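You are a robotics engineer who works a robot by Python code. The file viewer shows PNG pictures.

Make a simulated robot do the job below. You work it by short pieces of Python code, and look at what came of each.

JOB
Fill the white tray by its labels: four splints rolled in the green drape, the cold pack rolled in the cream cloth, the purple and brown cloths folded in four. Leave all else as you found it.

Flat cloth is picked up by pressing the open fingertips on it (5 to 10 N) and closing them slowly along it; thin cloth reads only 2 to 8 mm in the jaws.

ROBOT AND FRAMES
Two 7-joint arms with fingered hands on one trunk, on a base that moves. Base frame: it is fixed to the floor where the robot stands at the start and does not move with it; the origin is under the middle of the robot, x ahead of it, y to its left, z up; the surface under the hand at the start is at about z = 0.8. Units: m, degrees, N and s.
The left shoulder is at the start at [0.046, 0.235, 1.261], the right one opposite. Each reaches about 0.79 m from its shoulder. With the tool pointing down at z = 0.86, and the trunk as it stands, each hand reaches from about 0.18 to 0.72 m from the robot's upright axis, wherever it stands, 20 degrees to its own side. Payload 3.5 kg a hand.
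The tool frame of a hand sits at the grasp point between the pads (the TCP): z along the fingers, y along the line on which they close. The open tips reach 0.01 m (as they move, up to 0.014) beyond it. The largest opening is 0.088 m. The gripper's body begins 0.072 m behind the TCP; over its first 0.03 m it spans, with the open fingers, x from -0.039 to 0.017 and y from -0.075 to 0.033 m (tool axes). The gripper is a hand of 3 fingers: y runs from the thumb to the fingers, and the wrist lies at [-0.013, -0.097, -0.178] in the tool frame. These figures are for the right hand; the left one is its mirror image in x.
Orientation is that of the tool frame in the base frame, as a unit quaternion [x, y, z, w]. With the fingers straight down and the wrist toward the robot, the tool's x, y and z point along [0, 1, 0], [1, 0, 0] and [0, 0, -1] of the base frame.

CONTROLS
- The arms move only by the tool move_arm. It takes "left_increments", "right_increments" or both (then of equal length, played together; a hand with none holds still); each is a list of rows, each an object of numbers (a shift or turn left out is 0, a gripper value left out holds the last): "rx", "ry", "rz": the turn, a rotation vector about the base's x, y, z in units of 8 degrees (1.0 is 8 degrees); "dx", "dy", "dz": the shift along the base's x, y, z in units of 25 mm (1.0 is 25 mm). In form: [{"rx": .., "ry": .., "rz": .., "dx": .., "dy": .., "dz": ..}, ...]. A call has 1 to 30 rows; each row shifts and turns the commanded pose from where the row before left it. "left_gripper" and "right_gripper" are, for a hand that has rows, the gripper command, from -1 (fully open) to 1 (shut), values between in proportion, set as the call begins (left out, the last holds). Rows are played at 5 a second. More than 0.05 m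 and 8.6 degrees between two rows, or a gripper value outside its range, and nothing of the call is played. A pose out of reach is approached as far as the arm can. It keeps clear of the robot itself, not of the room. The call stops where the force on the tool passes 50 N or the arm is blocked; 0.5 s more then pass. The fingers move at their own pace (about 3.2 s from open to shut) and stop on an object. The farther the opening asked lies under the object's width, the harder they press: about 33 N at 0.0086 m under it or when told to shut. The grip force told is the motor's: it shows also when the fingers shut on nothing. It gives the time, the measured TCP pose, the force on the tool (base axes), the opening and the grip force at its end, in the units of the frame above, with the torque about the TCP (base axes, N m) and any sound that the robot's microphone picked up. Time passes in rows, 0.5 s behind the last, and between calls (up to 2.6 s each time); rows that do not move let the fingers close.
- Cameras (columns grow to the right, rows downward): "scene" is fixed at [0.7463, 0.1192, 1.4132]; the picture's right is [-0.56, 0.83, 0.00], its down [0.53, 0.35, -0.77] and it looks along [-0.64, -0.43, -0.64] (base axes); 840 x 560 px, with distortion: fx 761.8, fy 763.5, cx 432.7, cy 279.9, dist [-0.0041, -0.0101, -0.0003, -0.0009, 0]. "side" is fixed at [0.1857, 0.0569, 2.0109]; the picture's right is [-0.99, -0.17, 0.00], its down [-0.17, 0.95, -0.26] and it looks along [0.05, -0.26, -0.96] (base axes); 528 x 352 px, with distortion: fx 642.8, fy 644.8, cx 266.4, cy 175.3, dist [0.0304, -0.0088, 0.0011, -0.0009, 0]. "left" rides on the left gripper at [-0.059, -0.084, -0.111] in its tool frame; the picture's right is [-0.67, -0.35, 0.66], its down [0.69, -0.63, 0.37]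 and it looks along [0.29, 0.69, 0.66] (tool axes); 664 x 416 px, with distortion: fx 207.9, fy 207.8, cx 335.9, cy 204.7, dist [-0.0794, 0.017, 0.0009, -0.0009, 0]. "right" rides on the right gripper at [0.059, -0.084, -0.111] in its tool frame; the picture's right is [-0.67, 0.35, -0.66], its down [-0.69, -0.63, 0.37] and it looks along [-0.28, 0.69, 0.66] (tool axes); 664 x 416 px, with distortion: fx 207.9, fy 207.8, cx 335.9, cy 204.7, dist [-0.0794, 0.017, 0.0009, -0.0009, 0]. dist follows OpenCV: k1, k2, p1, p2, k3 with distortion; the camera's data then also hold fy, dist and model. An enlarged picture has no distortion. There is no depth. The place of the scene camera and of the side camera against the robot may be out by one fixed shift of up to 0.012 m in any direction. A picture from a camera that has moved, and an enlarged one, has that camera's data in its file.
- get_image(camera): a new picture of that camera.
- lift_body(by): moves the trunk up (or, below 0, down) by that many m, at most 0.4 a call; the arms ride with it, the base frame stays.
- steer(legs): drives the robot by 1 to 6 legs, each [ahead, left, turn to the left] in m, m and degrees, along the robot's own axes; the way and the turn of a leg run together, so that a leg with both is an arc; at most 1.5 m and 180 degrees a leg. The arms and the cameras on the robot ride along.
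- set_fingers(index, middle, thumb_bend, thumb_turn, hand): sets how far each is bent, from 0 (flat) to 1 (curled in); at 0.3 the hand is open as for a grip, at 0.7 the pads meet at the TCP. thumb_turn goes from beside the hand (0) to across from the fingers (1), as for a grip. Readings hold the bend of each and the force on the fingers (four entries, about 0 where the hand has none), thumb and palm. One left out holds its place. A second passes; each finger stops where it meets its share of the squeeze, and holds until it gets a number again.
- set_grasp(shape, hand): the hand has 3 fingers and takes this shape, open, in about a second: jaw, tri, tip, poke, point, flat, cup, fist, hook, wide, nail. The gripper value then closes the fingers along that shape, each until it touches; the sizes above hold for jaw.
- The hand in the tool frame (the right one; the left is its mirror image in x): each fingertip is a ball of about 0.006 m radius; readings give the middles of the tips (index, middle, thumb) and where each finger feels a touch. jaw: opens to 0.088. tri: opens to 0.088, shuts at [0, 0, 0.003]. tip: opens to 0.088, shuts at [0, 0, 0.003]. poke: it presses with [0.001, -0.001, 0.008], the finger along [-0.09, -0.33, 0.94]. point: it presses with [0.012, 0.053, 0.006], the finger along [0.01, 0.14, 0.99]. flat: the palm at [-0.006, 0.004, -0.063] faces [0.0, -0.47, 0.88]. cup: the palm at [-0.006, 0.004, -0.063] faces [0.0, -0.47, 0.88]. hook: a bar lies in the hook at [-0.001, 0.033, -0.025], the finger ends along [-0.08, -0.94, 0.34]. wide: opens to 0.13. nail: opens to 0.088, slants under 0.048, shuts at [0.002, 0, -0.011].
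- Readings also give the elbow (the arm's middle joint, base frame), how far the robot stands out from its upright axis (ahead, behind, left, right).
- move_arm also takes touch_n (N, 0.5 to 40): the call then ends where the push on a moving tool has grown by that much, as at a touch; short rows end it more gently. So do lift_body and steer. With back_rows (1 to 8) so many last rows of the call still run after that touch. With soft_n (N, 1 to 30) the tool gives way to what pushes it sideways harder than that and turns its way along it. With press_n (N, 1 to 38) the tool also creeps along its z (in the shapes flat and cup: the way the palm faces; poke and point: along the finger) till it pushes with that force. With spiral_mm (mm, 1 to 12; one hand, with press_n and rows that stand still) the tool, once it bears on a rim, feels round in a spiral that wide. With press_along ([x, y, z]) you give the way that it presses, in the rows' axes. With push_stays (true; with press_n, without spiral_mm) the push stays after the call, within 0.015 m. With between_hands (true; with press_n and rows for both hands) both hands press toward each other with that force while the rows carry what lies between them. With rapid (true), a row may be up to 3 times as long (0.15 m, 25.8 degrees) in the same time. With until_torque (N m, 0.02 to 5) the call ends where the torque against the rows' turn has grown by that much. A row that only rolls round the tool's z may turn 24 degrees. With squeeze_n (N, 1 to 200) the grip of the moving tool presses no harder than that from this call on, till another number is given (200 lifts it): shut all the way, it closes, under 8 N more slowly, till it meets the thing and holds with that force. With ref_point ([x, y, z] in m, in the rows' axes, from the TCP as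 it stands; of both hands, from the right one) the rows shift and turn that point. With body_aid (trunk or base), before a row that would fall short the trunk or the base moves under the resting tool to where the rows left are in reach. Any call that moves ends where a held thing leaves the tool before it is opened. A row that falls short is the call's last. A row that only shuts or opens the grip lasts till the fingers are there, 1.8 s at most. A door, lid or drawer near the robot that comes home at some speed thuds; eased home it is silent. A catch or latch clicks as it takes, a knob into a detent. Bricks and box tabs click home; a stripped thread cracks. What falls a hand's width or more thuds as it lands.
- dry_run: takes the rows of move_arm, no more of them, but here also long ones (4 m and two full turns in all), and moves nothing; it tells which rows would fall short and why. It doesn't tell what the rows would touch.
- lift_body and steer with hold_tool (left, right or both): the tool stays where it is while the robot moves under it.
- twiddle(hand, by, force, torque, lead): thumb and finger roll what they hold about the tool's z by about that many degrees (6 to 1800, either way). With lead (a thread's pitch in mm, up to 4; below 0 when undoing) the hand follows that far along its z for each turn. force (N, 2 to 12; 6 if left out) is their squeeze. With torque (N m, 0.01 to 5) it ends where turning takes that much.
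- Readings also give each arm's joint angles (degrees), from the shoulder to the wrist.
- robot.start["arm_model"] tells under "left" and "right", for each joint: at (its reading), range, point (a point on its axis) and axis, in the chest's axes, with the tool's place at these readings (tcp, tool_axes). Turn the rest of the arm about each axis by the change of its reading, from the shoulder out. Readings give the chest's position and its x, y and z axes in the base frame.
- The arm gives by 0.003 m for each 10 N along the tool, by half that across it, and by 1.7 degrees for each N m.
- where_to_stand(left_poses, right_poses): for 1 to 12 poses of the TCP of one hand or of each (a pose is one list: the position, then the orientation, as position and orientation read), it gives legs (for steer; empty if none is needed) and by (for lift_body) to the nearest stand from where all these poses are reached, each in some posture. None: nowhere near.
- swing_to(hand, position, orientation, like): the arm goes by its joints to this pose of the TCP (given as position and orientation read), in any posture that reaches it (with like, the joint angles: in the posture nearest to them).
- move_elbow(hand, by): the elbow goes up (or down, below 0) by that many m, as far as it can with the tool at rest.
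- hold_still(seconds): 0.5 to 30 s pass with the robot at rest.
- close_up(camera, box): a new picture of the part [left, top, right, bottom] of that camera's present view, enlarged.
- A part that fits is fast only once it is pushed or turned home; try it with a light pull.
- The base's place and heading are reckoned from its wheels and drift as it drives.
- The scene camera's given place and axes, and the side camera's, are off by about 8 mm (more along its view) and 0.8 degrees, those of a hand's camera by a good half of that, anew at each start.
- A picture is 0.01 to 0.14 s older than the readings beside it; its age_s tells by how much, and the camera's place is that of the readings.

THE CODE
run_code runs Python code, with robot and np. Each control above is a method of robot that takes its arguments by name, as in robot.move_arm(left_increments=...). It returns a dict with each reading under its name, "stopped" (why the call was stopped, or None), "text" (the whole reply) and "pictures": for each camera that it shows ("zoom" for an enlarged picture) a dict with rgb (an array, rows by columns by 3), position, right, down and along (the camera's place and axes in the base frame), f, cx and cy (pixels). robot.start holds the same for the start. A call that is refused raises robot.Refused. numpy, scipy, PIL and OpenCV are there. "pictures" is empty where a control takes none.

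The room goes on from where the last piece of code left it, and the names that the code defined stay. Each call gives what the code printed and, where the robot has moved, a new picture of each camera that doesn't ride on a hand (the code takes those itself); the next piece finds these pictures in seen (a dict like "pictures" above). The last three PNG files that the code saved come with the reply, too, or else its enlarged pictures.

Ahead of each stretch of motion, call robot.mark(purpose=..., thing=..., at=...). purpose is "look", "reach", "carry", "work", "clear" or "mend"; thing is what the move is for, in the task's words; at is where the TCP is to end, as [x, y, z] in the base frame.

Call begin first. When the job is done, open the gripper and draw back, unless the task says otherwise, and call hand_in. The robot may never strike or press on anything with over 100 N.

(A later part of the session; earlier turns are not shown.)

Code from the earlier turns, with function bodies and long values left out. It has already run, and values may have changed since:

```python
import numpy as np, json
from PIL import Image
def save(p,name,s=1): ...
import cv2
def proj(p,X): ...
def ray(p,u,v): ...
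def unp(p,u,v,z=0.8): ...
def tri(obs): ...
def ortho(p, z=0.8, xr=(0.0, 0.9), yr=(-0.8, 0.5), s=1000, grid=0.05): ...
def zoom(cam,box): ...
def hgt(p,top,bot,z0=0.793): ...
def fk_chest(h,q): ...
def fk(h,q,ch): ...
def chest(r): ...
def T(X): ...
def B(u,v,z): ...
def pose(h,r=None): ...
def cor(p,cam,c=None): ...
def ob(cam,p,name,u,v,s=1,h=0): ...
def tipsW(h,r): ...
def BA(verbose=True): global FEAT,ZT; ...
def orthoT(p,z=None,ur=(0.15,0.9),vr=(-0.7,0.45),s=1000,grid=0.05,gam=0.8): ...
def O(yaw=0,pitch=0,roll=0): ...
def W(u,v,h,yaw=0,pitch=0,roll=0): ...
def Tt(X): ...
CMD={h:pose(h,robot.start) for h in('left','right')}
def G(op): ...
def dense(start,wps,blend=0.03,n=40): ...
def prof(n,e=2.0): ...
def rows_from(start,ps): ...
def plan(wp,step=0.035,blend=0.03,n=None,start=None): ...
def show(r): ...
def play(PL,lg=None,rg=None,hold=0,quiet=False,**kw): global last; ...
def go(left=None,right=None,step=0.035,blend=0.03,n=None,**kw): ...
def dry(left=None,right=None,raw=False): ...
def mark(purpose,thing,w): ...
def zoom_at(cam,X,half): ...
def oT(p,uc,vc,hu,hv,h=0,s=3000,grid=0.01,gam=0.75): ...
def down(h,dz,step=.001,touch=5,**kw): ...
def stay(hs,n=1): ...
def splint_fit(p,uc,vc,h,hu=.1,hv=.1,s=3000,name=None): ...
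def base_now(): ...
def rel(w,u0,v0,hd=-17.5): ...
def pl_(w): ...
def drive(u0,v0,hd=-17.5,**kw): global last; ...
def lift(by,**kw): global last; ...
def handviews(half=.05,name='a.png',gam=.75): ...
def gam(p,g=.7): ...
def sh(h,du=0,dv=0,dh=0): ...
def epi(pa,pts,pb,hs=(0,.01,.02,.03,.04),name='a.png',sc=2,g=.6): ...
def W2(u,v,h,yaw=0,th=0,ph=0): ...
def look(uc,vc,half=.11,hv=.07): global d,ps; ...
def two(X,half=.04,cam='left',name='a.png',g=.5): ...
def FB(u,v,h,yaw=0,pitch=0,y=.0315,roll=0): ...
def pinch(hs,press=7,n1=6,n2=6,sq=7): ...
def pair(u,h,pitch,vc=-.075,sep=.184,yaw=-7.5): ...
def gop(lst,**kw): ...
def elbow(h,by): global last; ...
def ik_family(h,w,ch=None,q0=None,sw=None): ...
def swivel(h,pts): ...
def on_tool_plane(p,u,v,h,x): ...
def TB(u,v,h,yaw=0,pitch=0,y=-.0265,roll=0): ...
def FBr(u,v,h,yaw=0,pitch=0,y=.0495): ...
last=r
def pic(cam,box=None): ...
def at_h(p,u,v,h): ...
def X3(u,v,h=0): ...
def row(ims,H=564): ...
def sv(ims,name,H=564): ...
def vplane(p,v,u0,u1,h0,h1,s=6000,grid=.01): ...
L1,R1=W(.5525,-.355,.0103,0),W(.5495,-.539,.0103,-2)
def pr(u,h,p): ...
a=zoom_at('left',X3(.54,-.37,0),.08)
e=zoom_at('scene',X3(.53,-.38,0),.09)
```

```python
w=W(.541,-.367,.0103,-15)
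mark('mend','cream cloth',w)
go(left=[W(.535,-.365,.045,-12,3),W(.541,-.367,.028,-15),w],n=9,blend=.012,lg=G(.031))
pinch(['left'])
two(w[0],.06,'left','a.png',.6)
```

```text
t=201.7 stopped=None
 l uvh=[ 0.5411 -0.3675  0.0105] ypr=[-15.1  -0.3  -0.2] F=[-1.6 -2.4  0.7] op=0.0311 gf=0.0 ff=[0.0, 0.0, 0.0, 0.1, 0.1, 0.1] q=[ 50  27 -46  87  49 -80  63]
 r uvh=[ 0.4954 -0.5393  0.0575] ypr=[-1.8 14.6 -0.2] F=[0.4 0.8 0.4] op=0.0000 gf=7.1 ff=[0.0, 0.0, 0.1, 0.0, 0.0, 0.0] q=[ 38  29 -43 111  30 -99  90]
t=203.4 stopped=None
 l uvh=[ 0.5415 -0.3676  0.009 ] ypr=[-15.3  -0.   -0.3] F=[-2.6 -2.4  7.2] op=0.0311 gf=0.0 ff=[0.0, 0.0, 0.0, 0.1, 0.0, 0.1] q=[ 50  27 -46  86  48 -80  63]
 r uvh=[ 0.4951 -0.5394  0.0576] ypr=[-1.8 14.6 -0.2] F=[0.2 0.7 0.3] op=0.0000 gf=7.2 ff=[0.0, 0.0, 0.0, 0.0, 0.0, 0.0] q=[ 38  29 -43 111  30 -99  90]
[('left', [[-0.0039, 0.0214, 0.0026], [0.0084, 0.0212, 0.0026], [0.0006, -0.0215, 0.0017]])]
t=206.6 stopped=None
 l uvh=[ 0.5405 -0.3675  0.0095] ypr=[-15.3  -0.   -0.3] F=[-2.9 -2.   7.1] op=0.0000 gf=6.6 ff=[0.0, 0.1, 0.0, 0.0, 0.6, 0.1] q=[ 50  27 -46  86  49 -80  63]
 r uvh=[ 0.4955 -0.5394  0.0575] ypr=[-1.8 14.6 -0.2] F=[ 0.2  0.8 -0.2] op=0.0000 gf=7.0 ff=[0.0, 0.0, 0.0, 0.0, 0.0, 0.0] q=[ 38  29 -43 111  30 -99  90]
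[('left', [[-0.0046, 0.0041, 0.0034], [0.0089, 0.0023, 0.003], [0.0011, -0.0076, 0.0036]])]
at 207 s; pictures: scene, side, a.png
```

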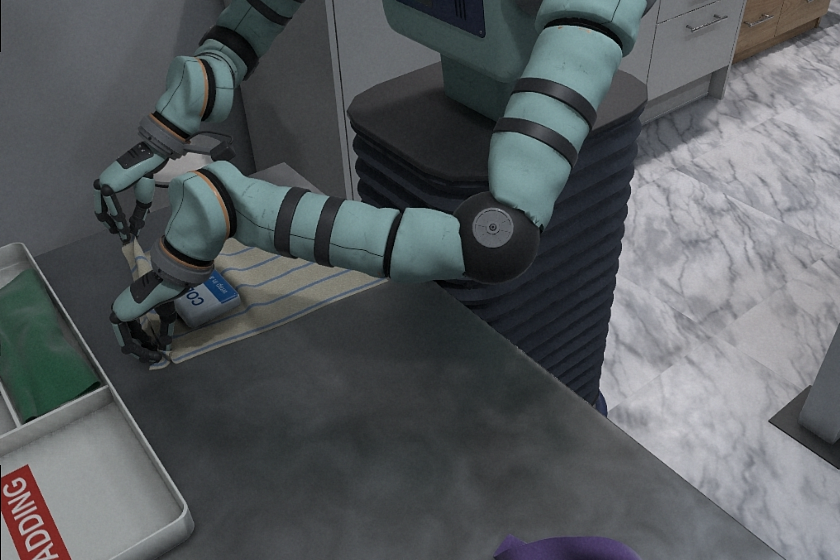

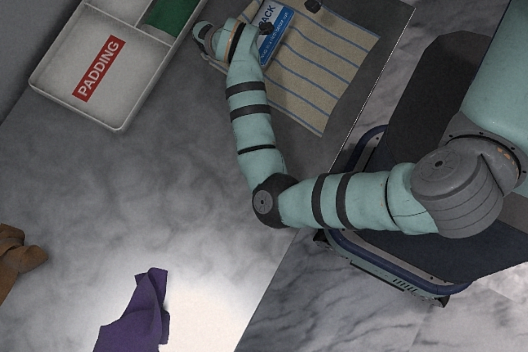

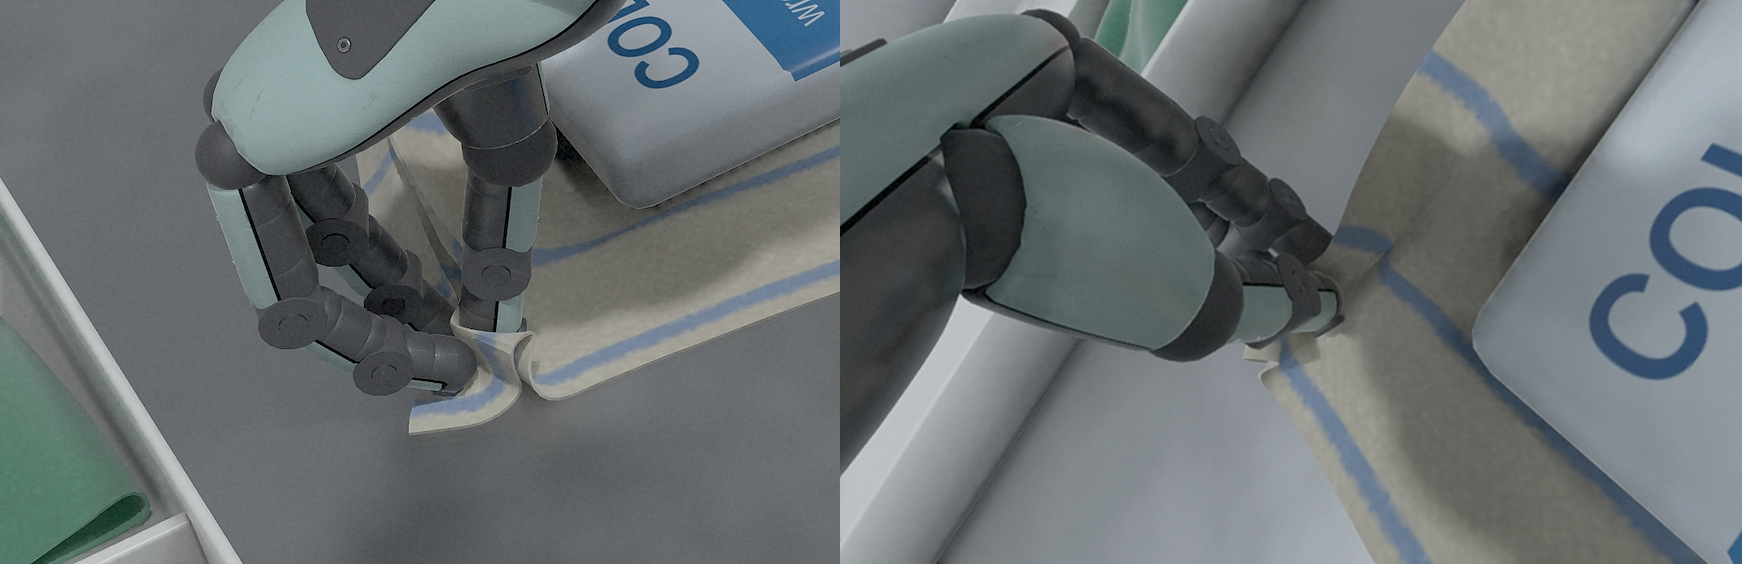

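```python
mark('work','cream cloth',W(.47,-.357,.036,0,25))
go(left=[W(.539,-.366,.02,-14,0),W(.526,-.362,.038,-10,6),W(.505,-.357,.050,-4,13),W(.488,-.355,.050,0,18)],right=[W(.494,-.5393,.0575,-2,15),W(.492,-.5393,.0575,-2,16),W(.488,-.5393,.057,-2,17),W(.480,-.5393,.055,-2,18)],n=8,blend=.01)
look(.48,-.447,.13,.09)
```

```text
t=208.7 stopped=None
 l uvh=[ 0.4884 -0.3544  0.0487] ypr=[ 0.1 18.   0. ] F=[ 0.2 -1.8 -0.4] op=0.0000 gf=7.2 ff=[0.0, 0.1, 0.0, 0.0, 0.0, 0.0] q=[ 37  27 -46 111  22 -96  90]
 r uvh=[ 0.4806 -0.5392  0.055 ] ypr=[-2.4 18.4  0.2] F=[0.6 0.1 1. ] op=0.0000 gf=7.1 ff=[0.1, 0.0, 0.0, 0.1, 0.0, 0.0] q=[ 35  30 -45 115  23 -98  92]
at 209 s; pictures: scene, side, b.png, c.png, a.png
```

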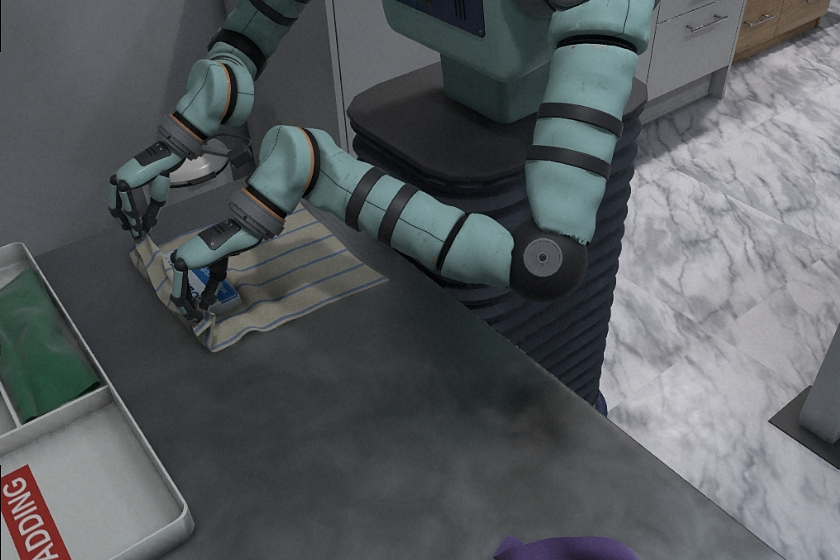

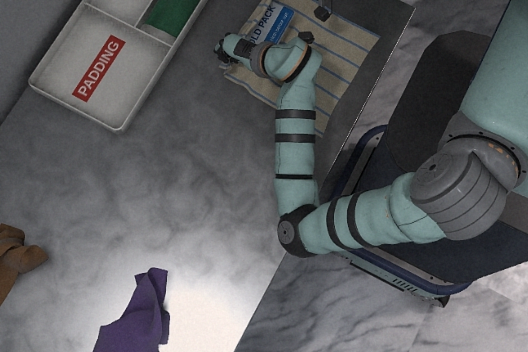

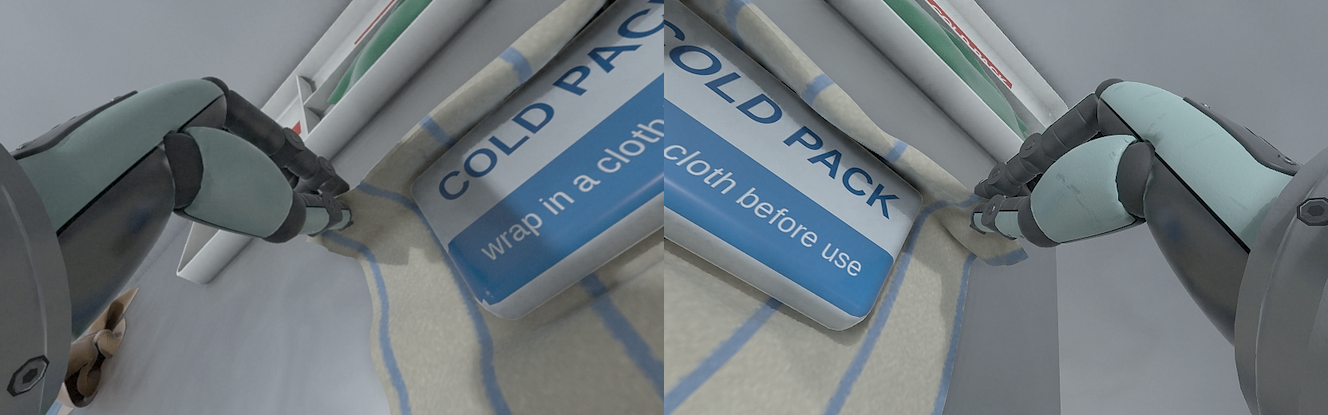

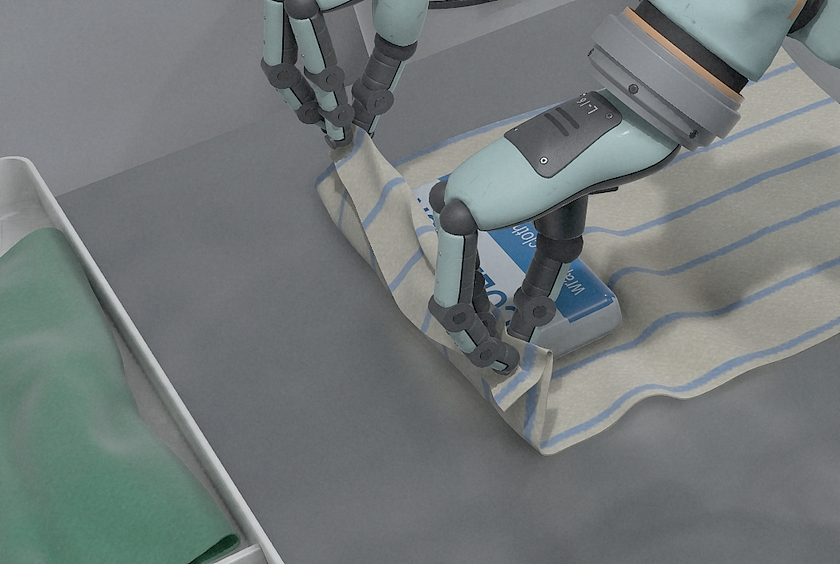

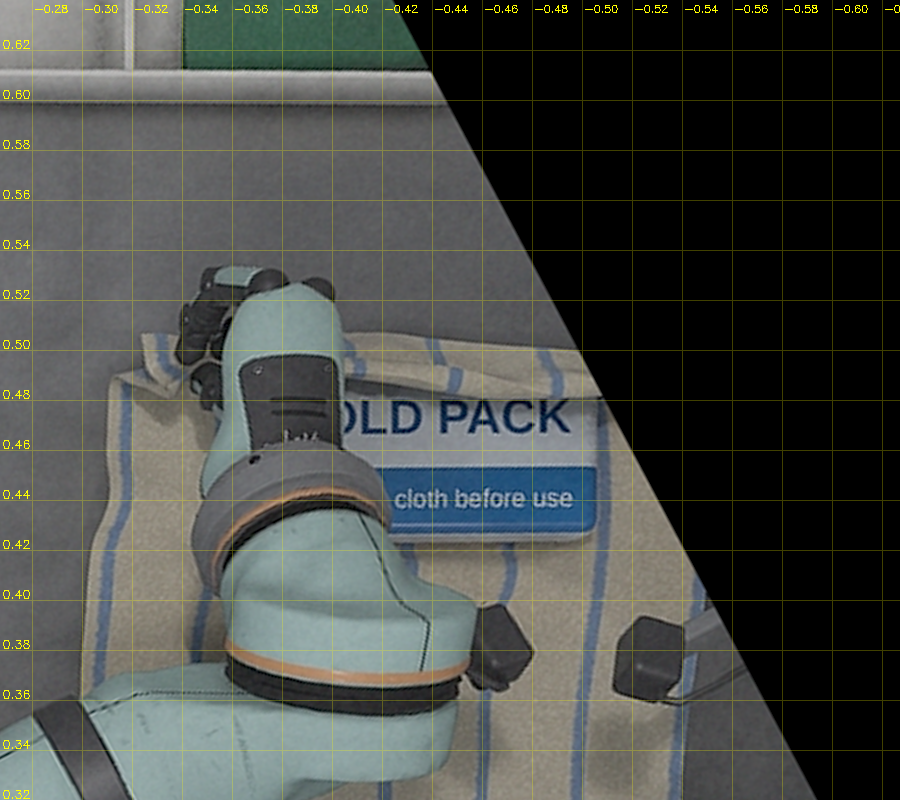

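```python
mark('work','cream cloth',W(.464,-.347,.03,0,25))
go(left=[W(.480,-.348,.047,0,21),W(.469,-.347,.039,0,24),W(.464,-.347,.030,0,26)],right=[W(.473,-.541,.051,-2,21),W(.462,-.541,.041,-2,24),W(.457,-.541,.030,-2,26)],n=5,blend=.008)
look(.47,-.447,.12,.09)
```

```text
t=210.2 stopped=None
 l uvh=[ 0.464  -0.3476  0.0297] ypr=[-0.1 26.   0.1] F=[-0.9 -3.2  2.4] op=0.0000 gf=7.0 ff=[0.1, 0.0, 0.0, 0.0, 0.0, 0.0] q=[ 30  30 -52 114   5 -89  95]
 r uvh=[ 0.4571 -0.5405  0.0295] ypr=[-1.9 25.7  0.1] F=[1.5 2.8 1.4] op=0.0000 gf=6.7 ff=[0.0, 0.1, 0.1, 0.0, 0.0, 0.1] q=[ 30  32 -52 116   6 -92  98]
at 211 s; pictures: scene, side, b.png, c.png, a.png
```

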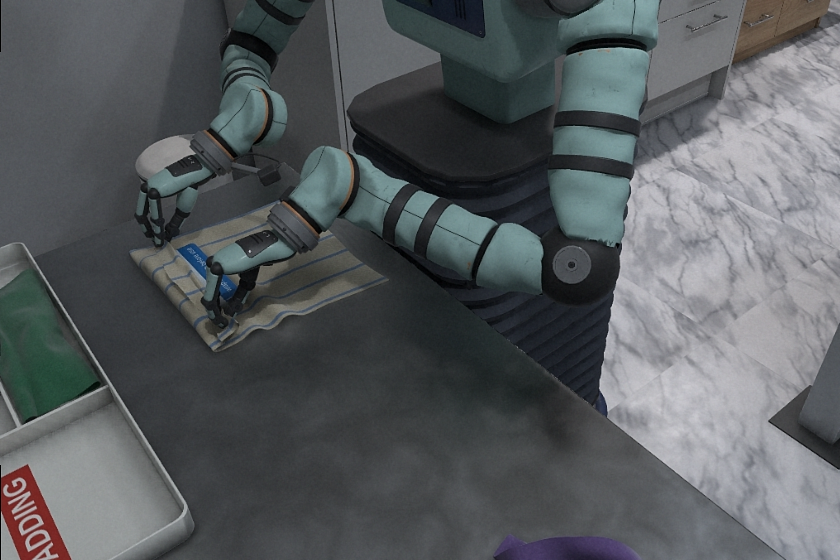

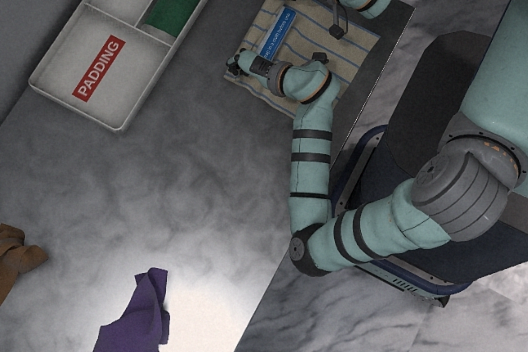

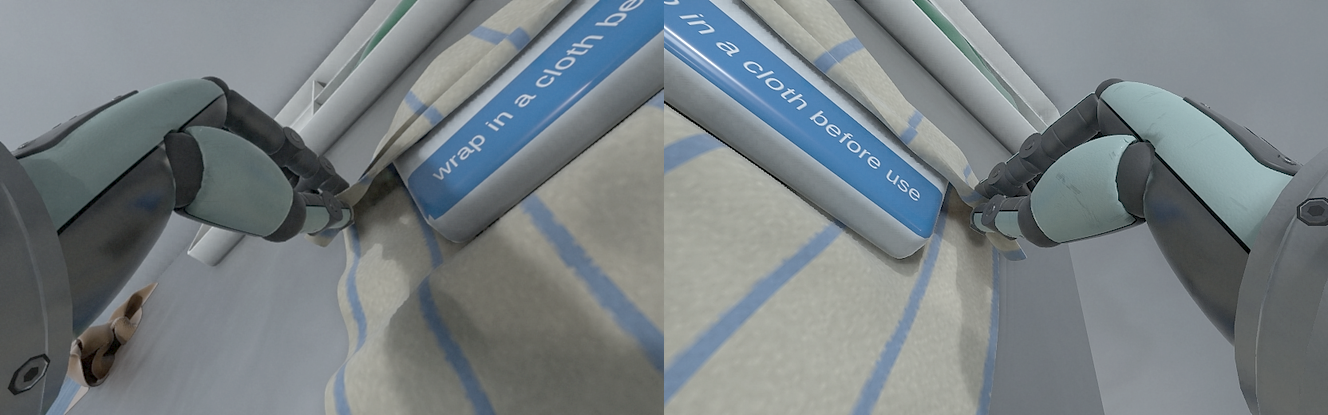

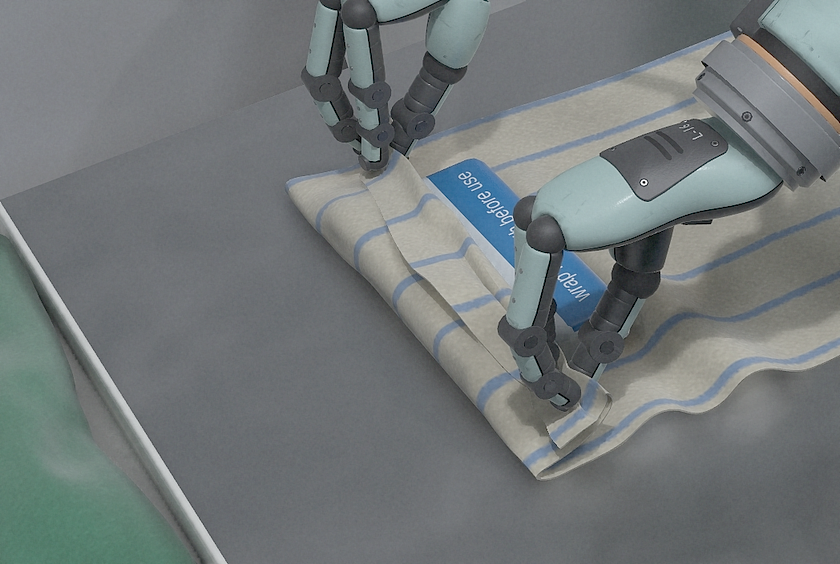

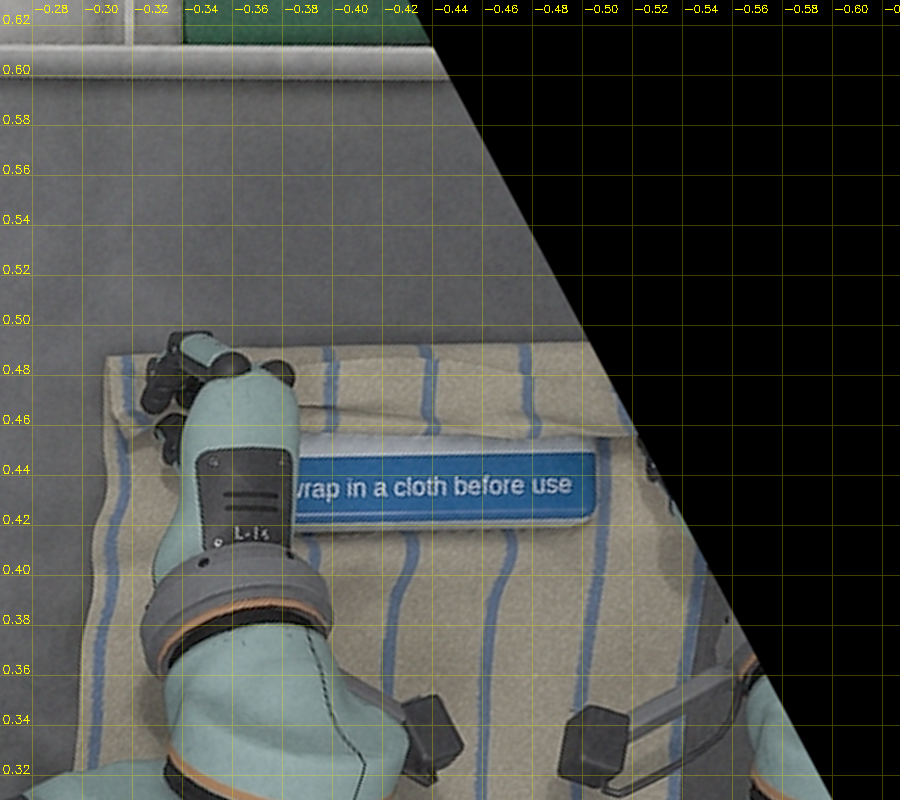

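```python
l,r=CMD['left'],CMD['right']
L2,R2=W(.472,-.347,.052,0,12),W(.466,-.541,.052,-2,12)
mark('clear','cream cloth',L2)
play({'left':[l,l,l],'right':[r,r,r]},lg=G(.022),rg=G(.022),quiet=True)
go(left=L2,right=R2,n=4)
look(.47,-.447,.11,.09)
```

```text
t=213.4 stopped=None
 l uvh=[ 0.4718 -0.3471  0.0519] ypr=[ 0.1 11.8 -0.1] F=[-3.  -1.7 -1.4] op=0.0213 gf=0.1 ff=[0.0, 0.1, 0.0, 0.0, 0.0, 0.0] q=[  35   26  -42  114   31 -103   88]
 r uvh=[ 0.4656 -0.5406  0.0523] ypr=[-1.8 12.1 -0.2] F=[ 0.5 -0.2 -0.6] op=0.0224 gf=0.0 ff=[0.0, 0.1, 0.0, 0.0, 0.1, 0.1] q=[  34   28  -42  116   32 -104   90]
at 213 s; pictures: scene, side, b.png, c.png, a.png
```

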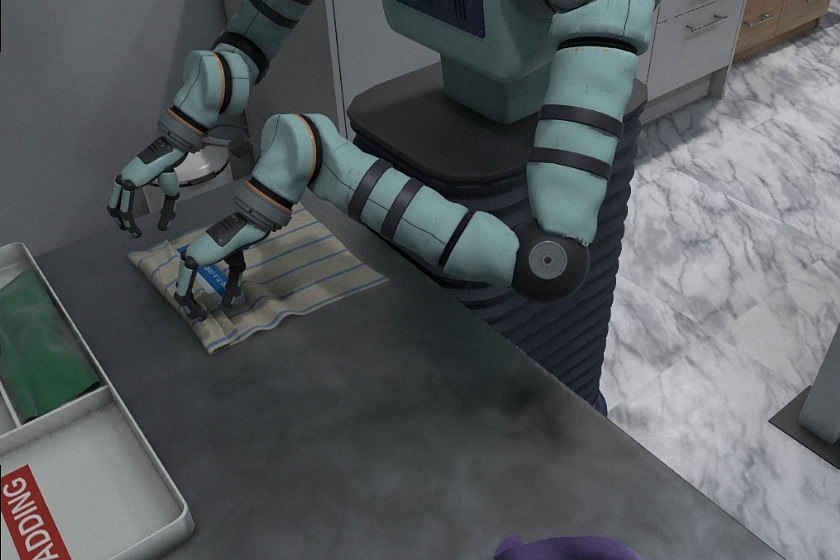

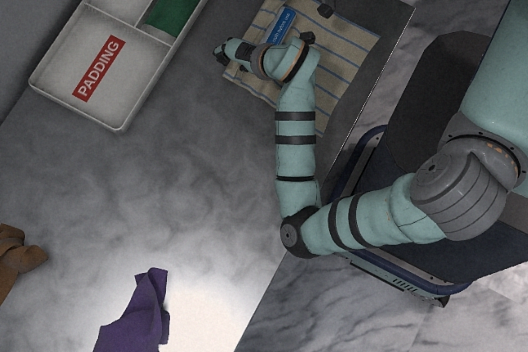

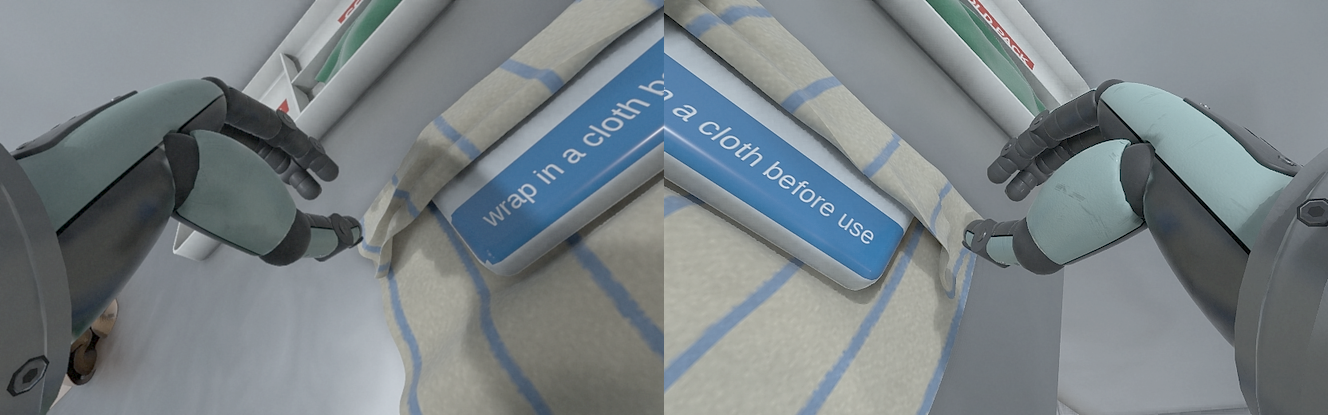

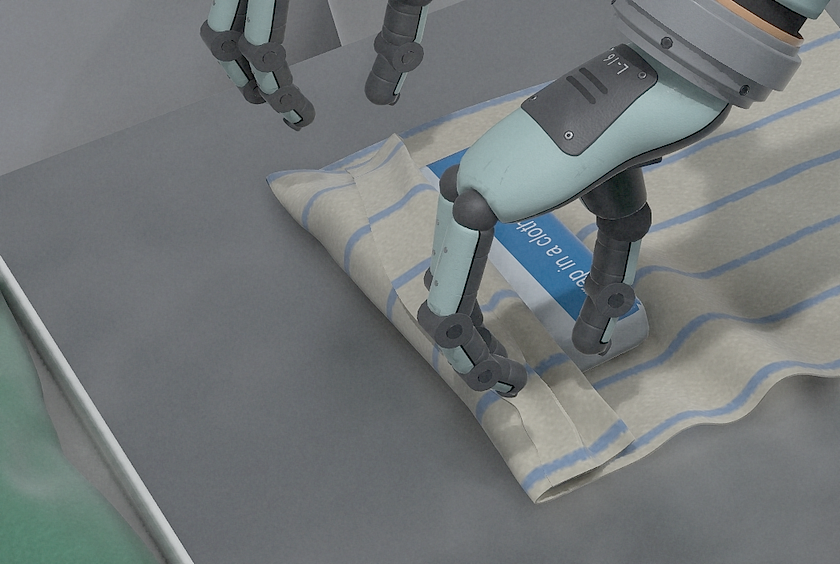

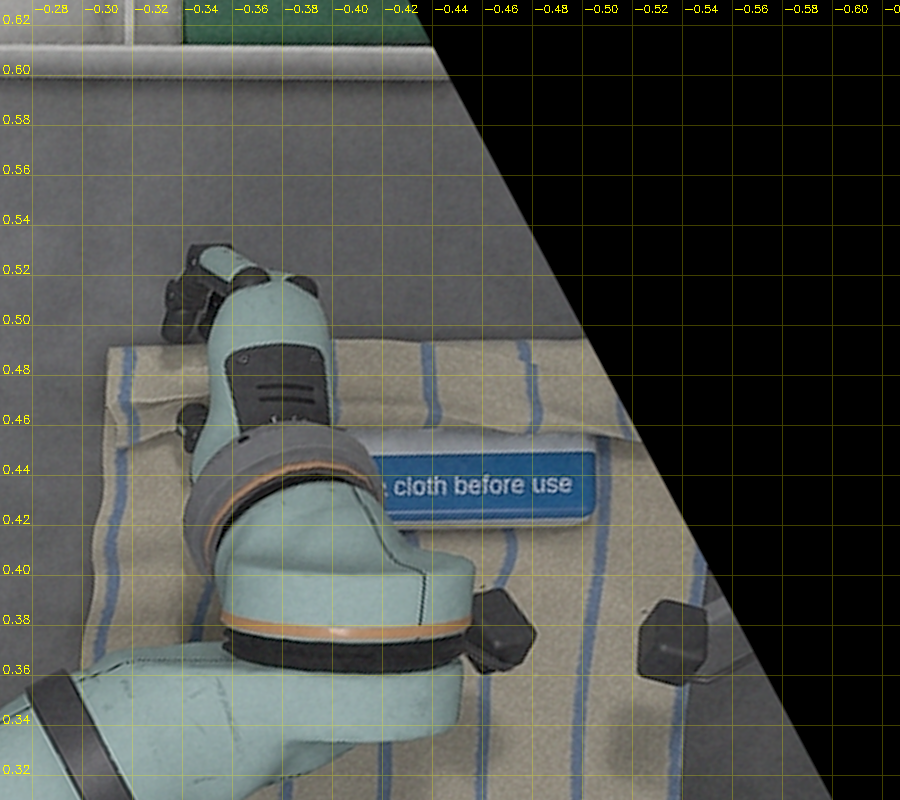

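```python
e=zoom_at('scene',X3(.475,-.335,.015),.045);e2=zoom_at('scene',X3(.475,-.50,.015),.06)
Image.fromarray(np.hstack([gam(e,.7),gam(e2,.7)])).save('a.png')
s=zoom_at('side',X3(.47,-.39,.02),.09)
Image.fromarray(oT(s,.47,-.40,.06,.12,0.022,s=5000,grid=.01)).save('b.png')
a=zoom_at('left',X3(.47,-.38,.02),.05);b=zoom_at('right',X3(.47,-.52,.02),.05)
Image.fromarray(np.hstack([gam(a,.7),gam(b,.7)])).save('c.png')
```

```text
at 213 s; pictures: a.png, b.png, c.png
```

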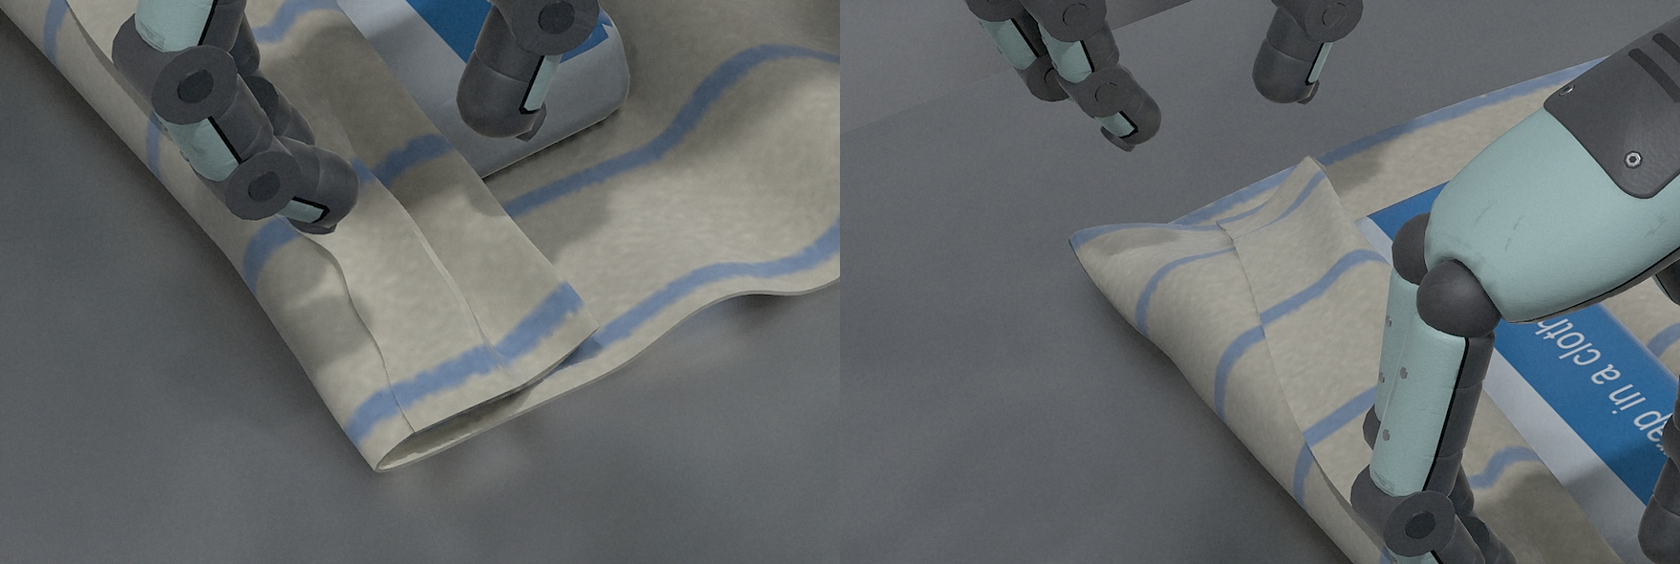

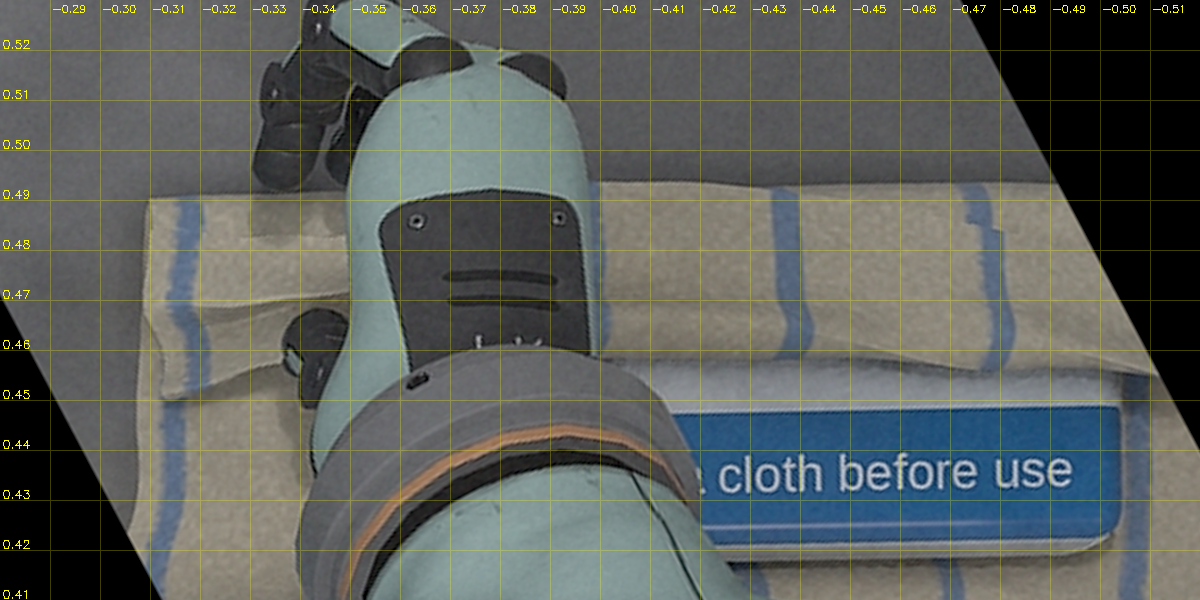

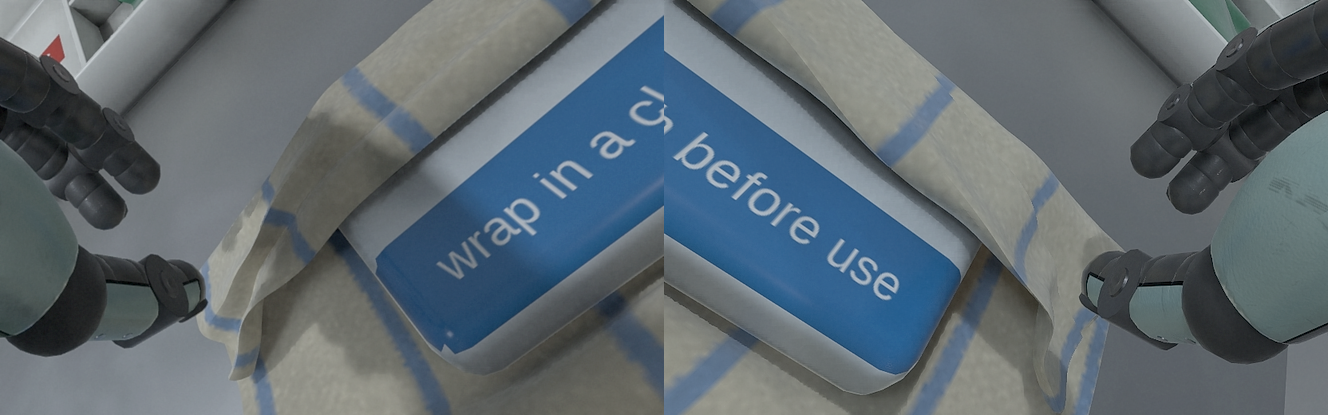

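```python
yy=.0265
wr=[FB(.497,-.50,.05,-1,-5,yy),FB(.506,-.456,.04,0,-17,yy),FB(.506,-.452,.021,0,-19,yy)]
wl=[W(.468,-.31,.058,0,8),W(.462,-.28,.06,0,2),W(.46,-.272,.06,0,0)]
mark('reach','cream cloth',wr[-1])
dry(left=wl,right=wr)
go(left=wl,right=wr,n=10,blend=.012,rg=G(.04))
print([Tt(x).round(4) for x in tipsW('right',last)])
e=zoom_at('scene',X3(.48,-.43,.02),.05);b=zoom_at('right',X3(.485,-.45,.02),.04);a=zoom_at('left',X3(.48,-.42,.02),.06)
Image.fromarray(gam(e,.7)).resize((1680,1128),Image.BICUBIC).save('a.png')
Image.fromarray(np.hstack([gam(a,.7),gam(b,.7)])).save('b.png')
```

```text
every row is in reach
left fingertips at the last pose, as now bent (base frame): [[0.371, -0.395, 0.857], [0.375, -0.382, 0.858], [0.339, -0.38, 0.858]]
right fingertips at the last pose, as now bent (base frame): [[0.339, -0.563, 0.825], [0.334, -0.577, 0.825], [0.306, -0.558, 0.837]]
t=216.5 stopped=None
 l uvh=[ 0.4606 -0.2729  0.0599] ypr=[-0.1  0.3  0. ] F=[-0.6 -0.6  0.6] op=0.0213 gf=0.0 ff=[0.1, 0.1, 0.0, 0.0, 0.1, 0.0] q=[  34   36  -31  117   54 -109   84]
 r uvh=[ 0.4825 -0.4516  0.0326] ypr=[ -0.2 -18.6  -0.1] F=[-1.5  0.2  0.3] op=0.0394 gf=0.2 ff=[0.0, 0.1, 0.1, 0.0, 0.0, 0.1] q=[  54   13  -40   83   66 -118   92]
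[array([ 0.5061, -0.4463,  0.0209]), array([ 0.5063, -0.4612,  0.0216]), array([ 0.456 , -0.4514,  0.0395])]
at 217 s; pictures: scene, side, a.png, b.png
```

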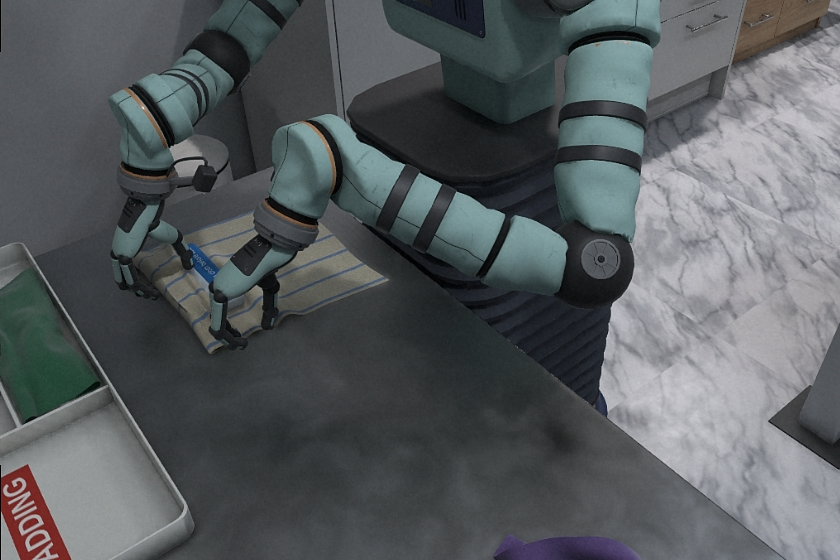

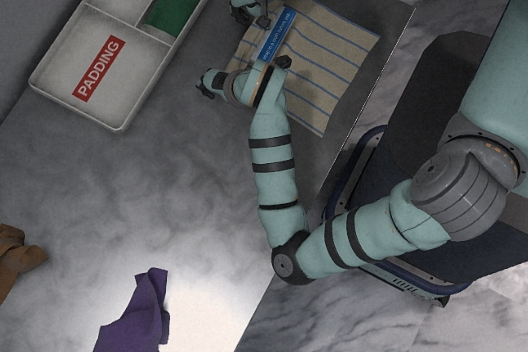

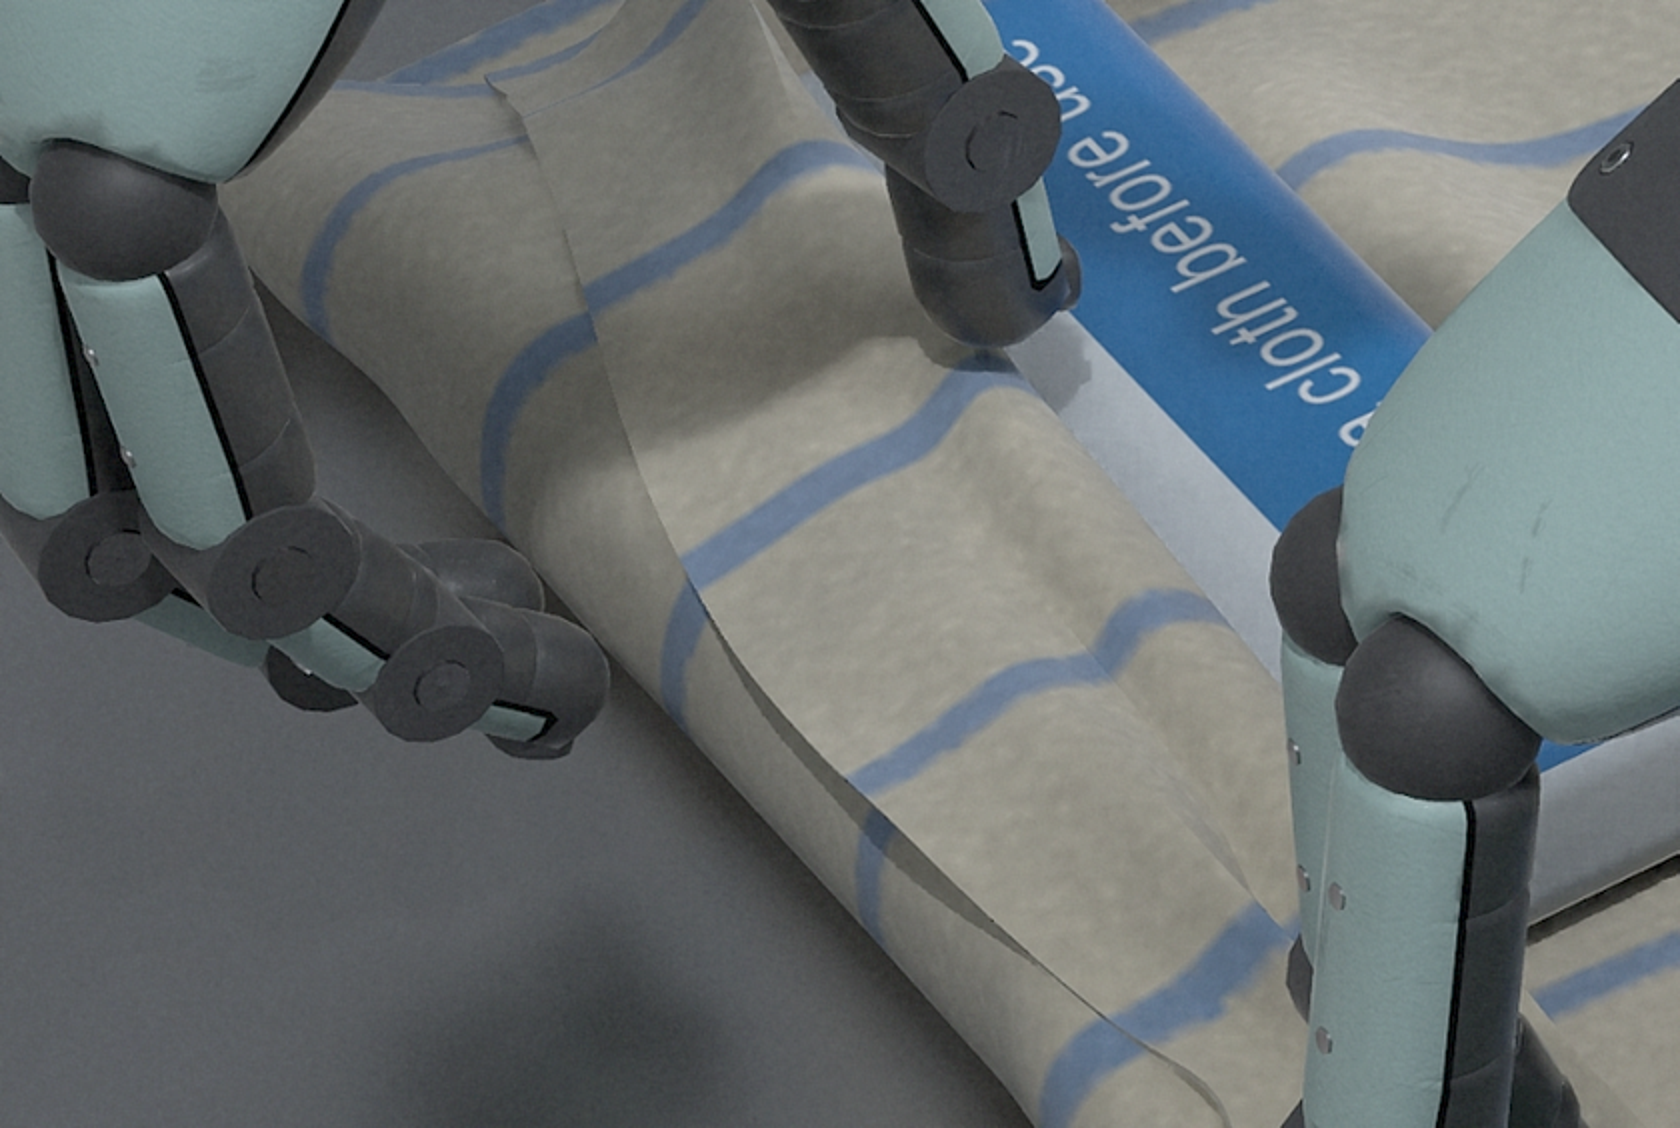

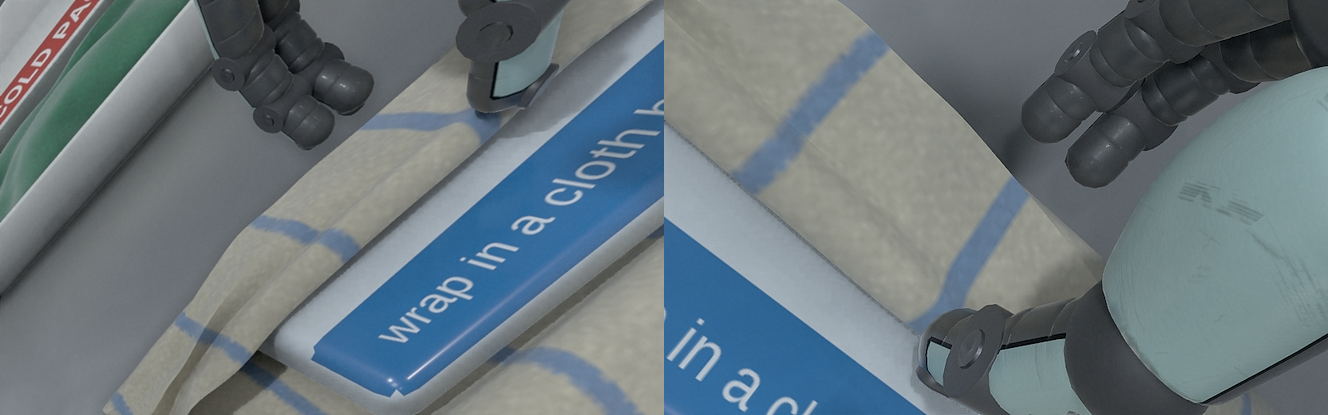

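```python
for nm,o in [('s3',[(a,252,219),(b,214,40)]),('s4',[(a,357,124),(b,355,186)]),('idx',[(a,312,124),(b,385,117)]),('crest3',[(a,355,250),(b,80,184)])]:
    X,res=tri(o);print(nm,Tt(X).round(4),res)
# scene offset from the index ball
Xi=tipsW('right',last)[0];print(proj(e,Xi)*2)
d=ray(e,555/2,677/2);t=(Xi-e['position'])@d;dS=Xi-(e['position']+t*d);print(T(dS))
e3=dict(e);e3['position']=e['position']+dS
for nm,o in [('s3',[(e3,858/2,786/2),(b,214,40)]),('s4',[(e3,687/2,572/2),(b,355,186)])]:
    X,res=tri(o);print(nm,Tt(X).round(4),res)
```

```text
s3 [ 0.4912 -0.4086  0.027 ] [0.0015 0.0015]
s4 [ 0.49   -0.447   0.0257] [0.0021 0.0021]
idx [ 0.5047 -0.4447  0.0248] [0.0011 0.0011]
crest3 [ 0.4569 -0.4087  0.0279] [0.0006 0.0006]
[490.11288371 592.76201148]
[ 0.00177588 -0.0058231   0.00700696]
s3 [ 0.4919 -0.4103  0.024 ] [0.0006 0.0006]
s4 [ 0.4907 -0.4507  0.0216] [0.0008 0.0008]
at 217 s; pictures: none, as the robot has not moved
```

```python
F=lambda u,h,v=-.414,p=-19: FB(u,v,h,0,p,yy)
wr=[F(.506,.0195,-.425),F(.502,.019),F(.4985,.0195),F(.496,.0245),F(.491,.0295),F(.480,.033),F(.468,.036)]
wl=[W(.46,-.272+.055*min(1,(i+1)/2),.06,0,0) for i in range(7)]
mark('work','cream cloth',F(.41,.031))
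play({'left':[W(.46,-.25,.06),W(.46,-.23,.06)]+[W(.46,-.217,.06)]*6,'right':[F(.506,.02,-.438)]+wr})
e=zoom_at('scene',X3(.47,-.43,.02),.08);b=zoom_at('right',X3(.46,-.43,.02),.06);a=zoom_at('left',X3(.47,-.42,.02),.08)
Image.fromarray(gam(e,.7)).resize((1260,846),Image.BICUBIC).save('a.png')
Image.fromarray(np.hstack([gam(a,.7),gam(b,.7)])).save('b.png')
```

```text
t=218.6 stopped=None
 l uvh=[ 0.46   -0.2161  0.06  ] ypr=[-0.1 -0.1 -0.3] F=[-2.3 -2.8  0.3] op=0.0213 gf=0.1 ff=[0.1, 0.1, 0.0, 0.0, 0.0, 0.0] q=[  29   44  -26  118   57 -101   76]
 r uvh=[ 0.4438 -0.4147  0.0467] ypr=[ -0.1 -19.    0.1] F=[-0.3  1.6 -1.2] op=0.0394 gf=0.0 ff=[0.0, 0.0, 0.1, 0.0, 0.1, 0.0] q=[  58   14  -49   89   75 -122  106]
at 219 s; pictures: scene, side, a.png, b.png
```

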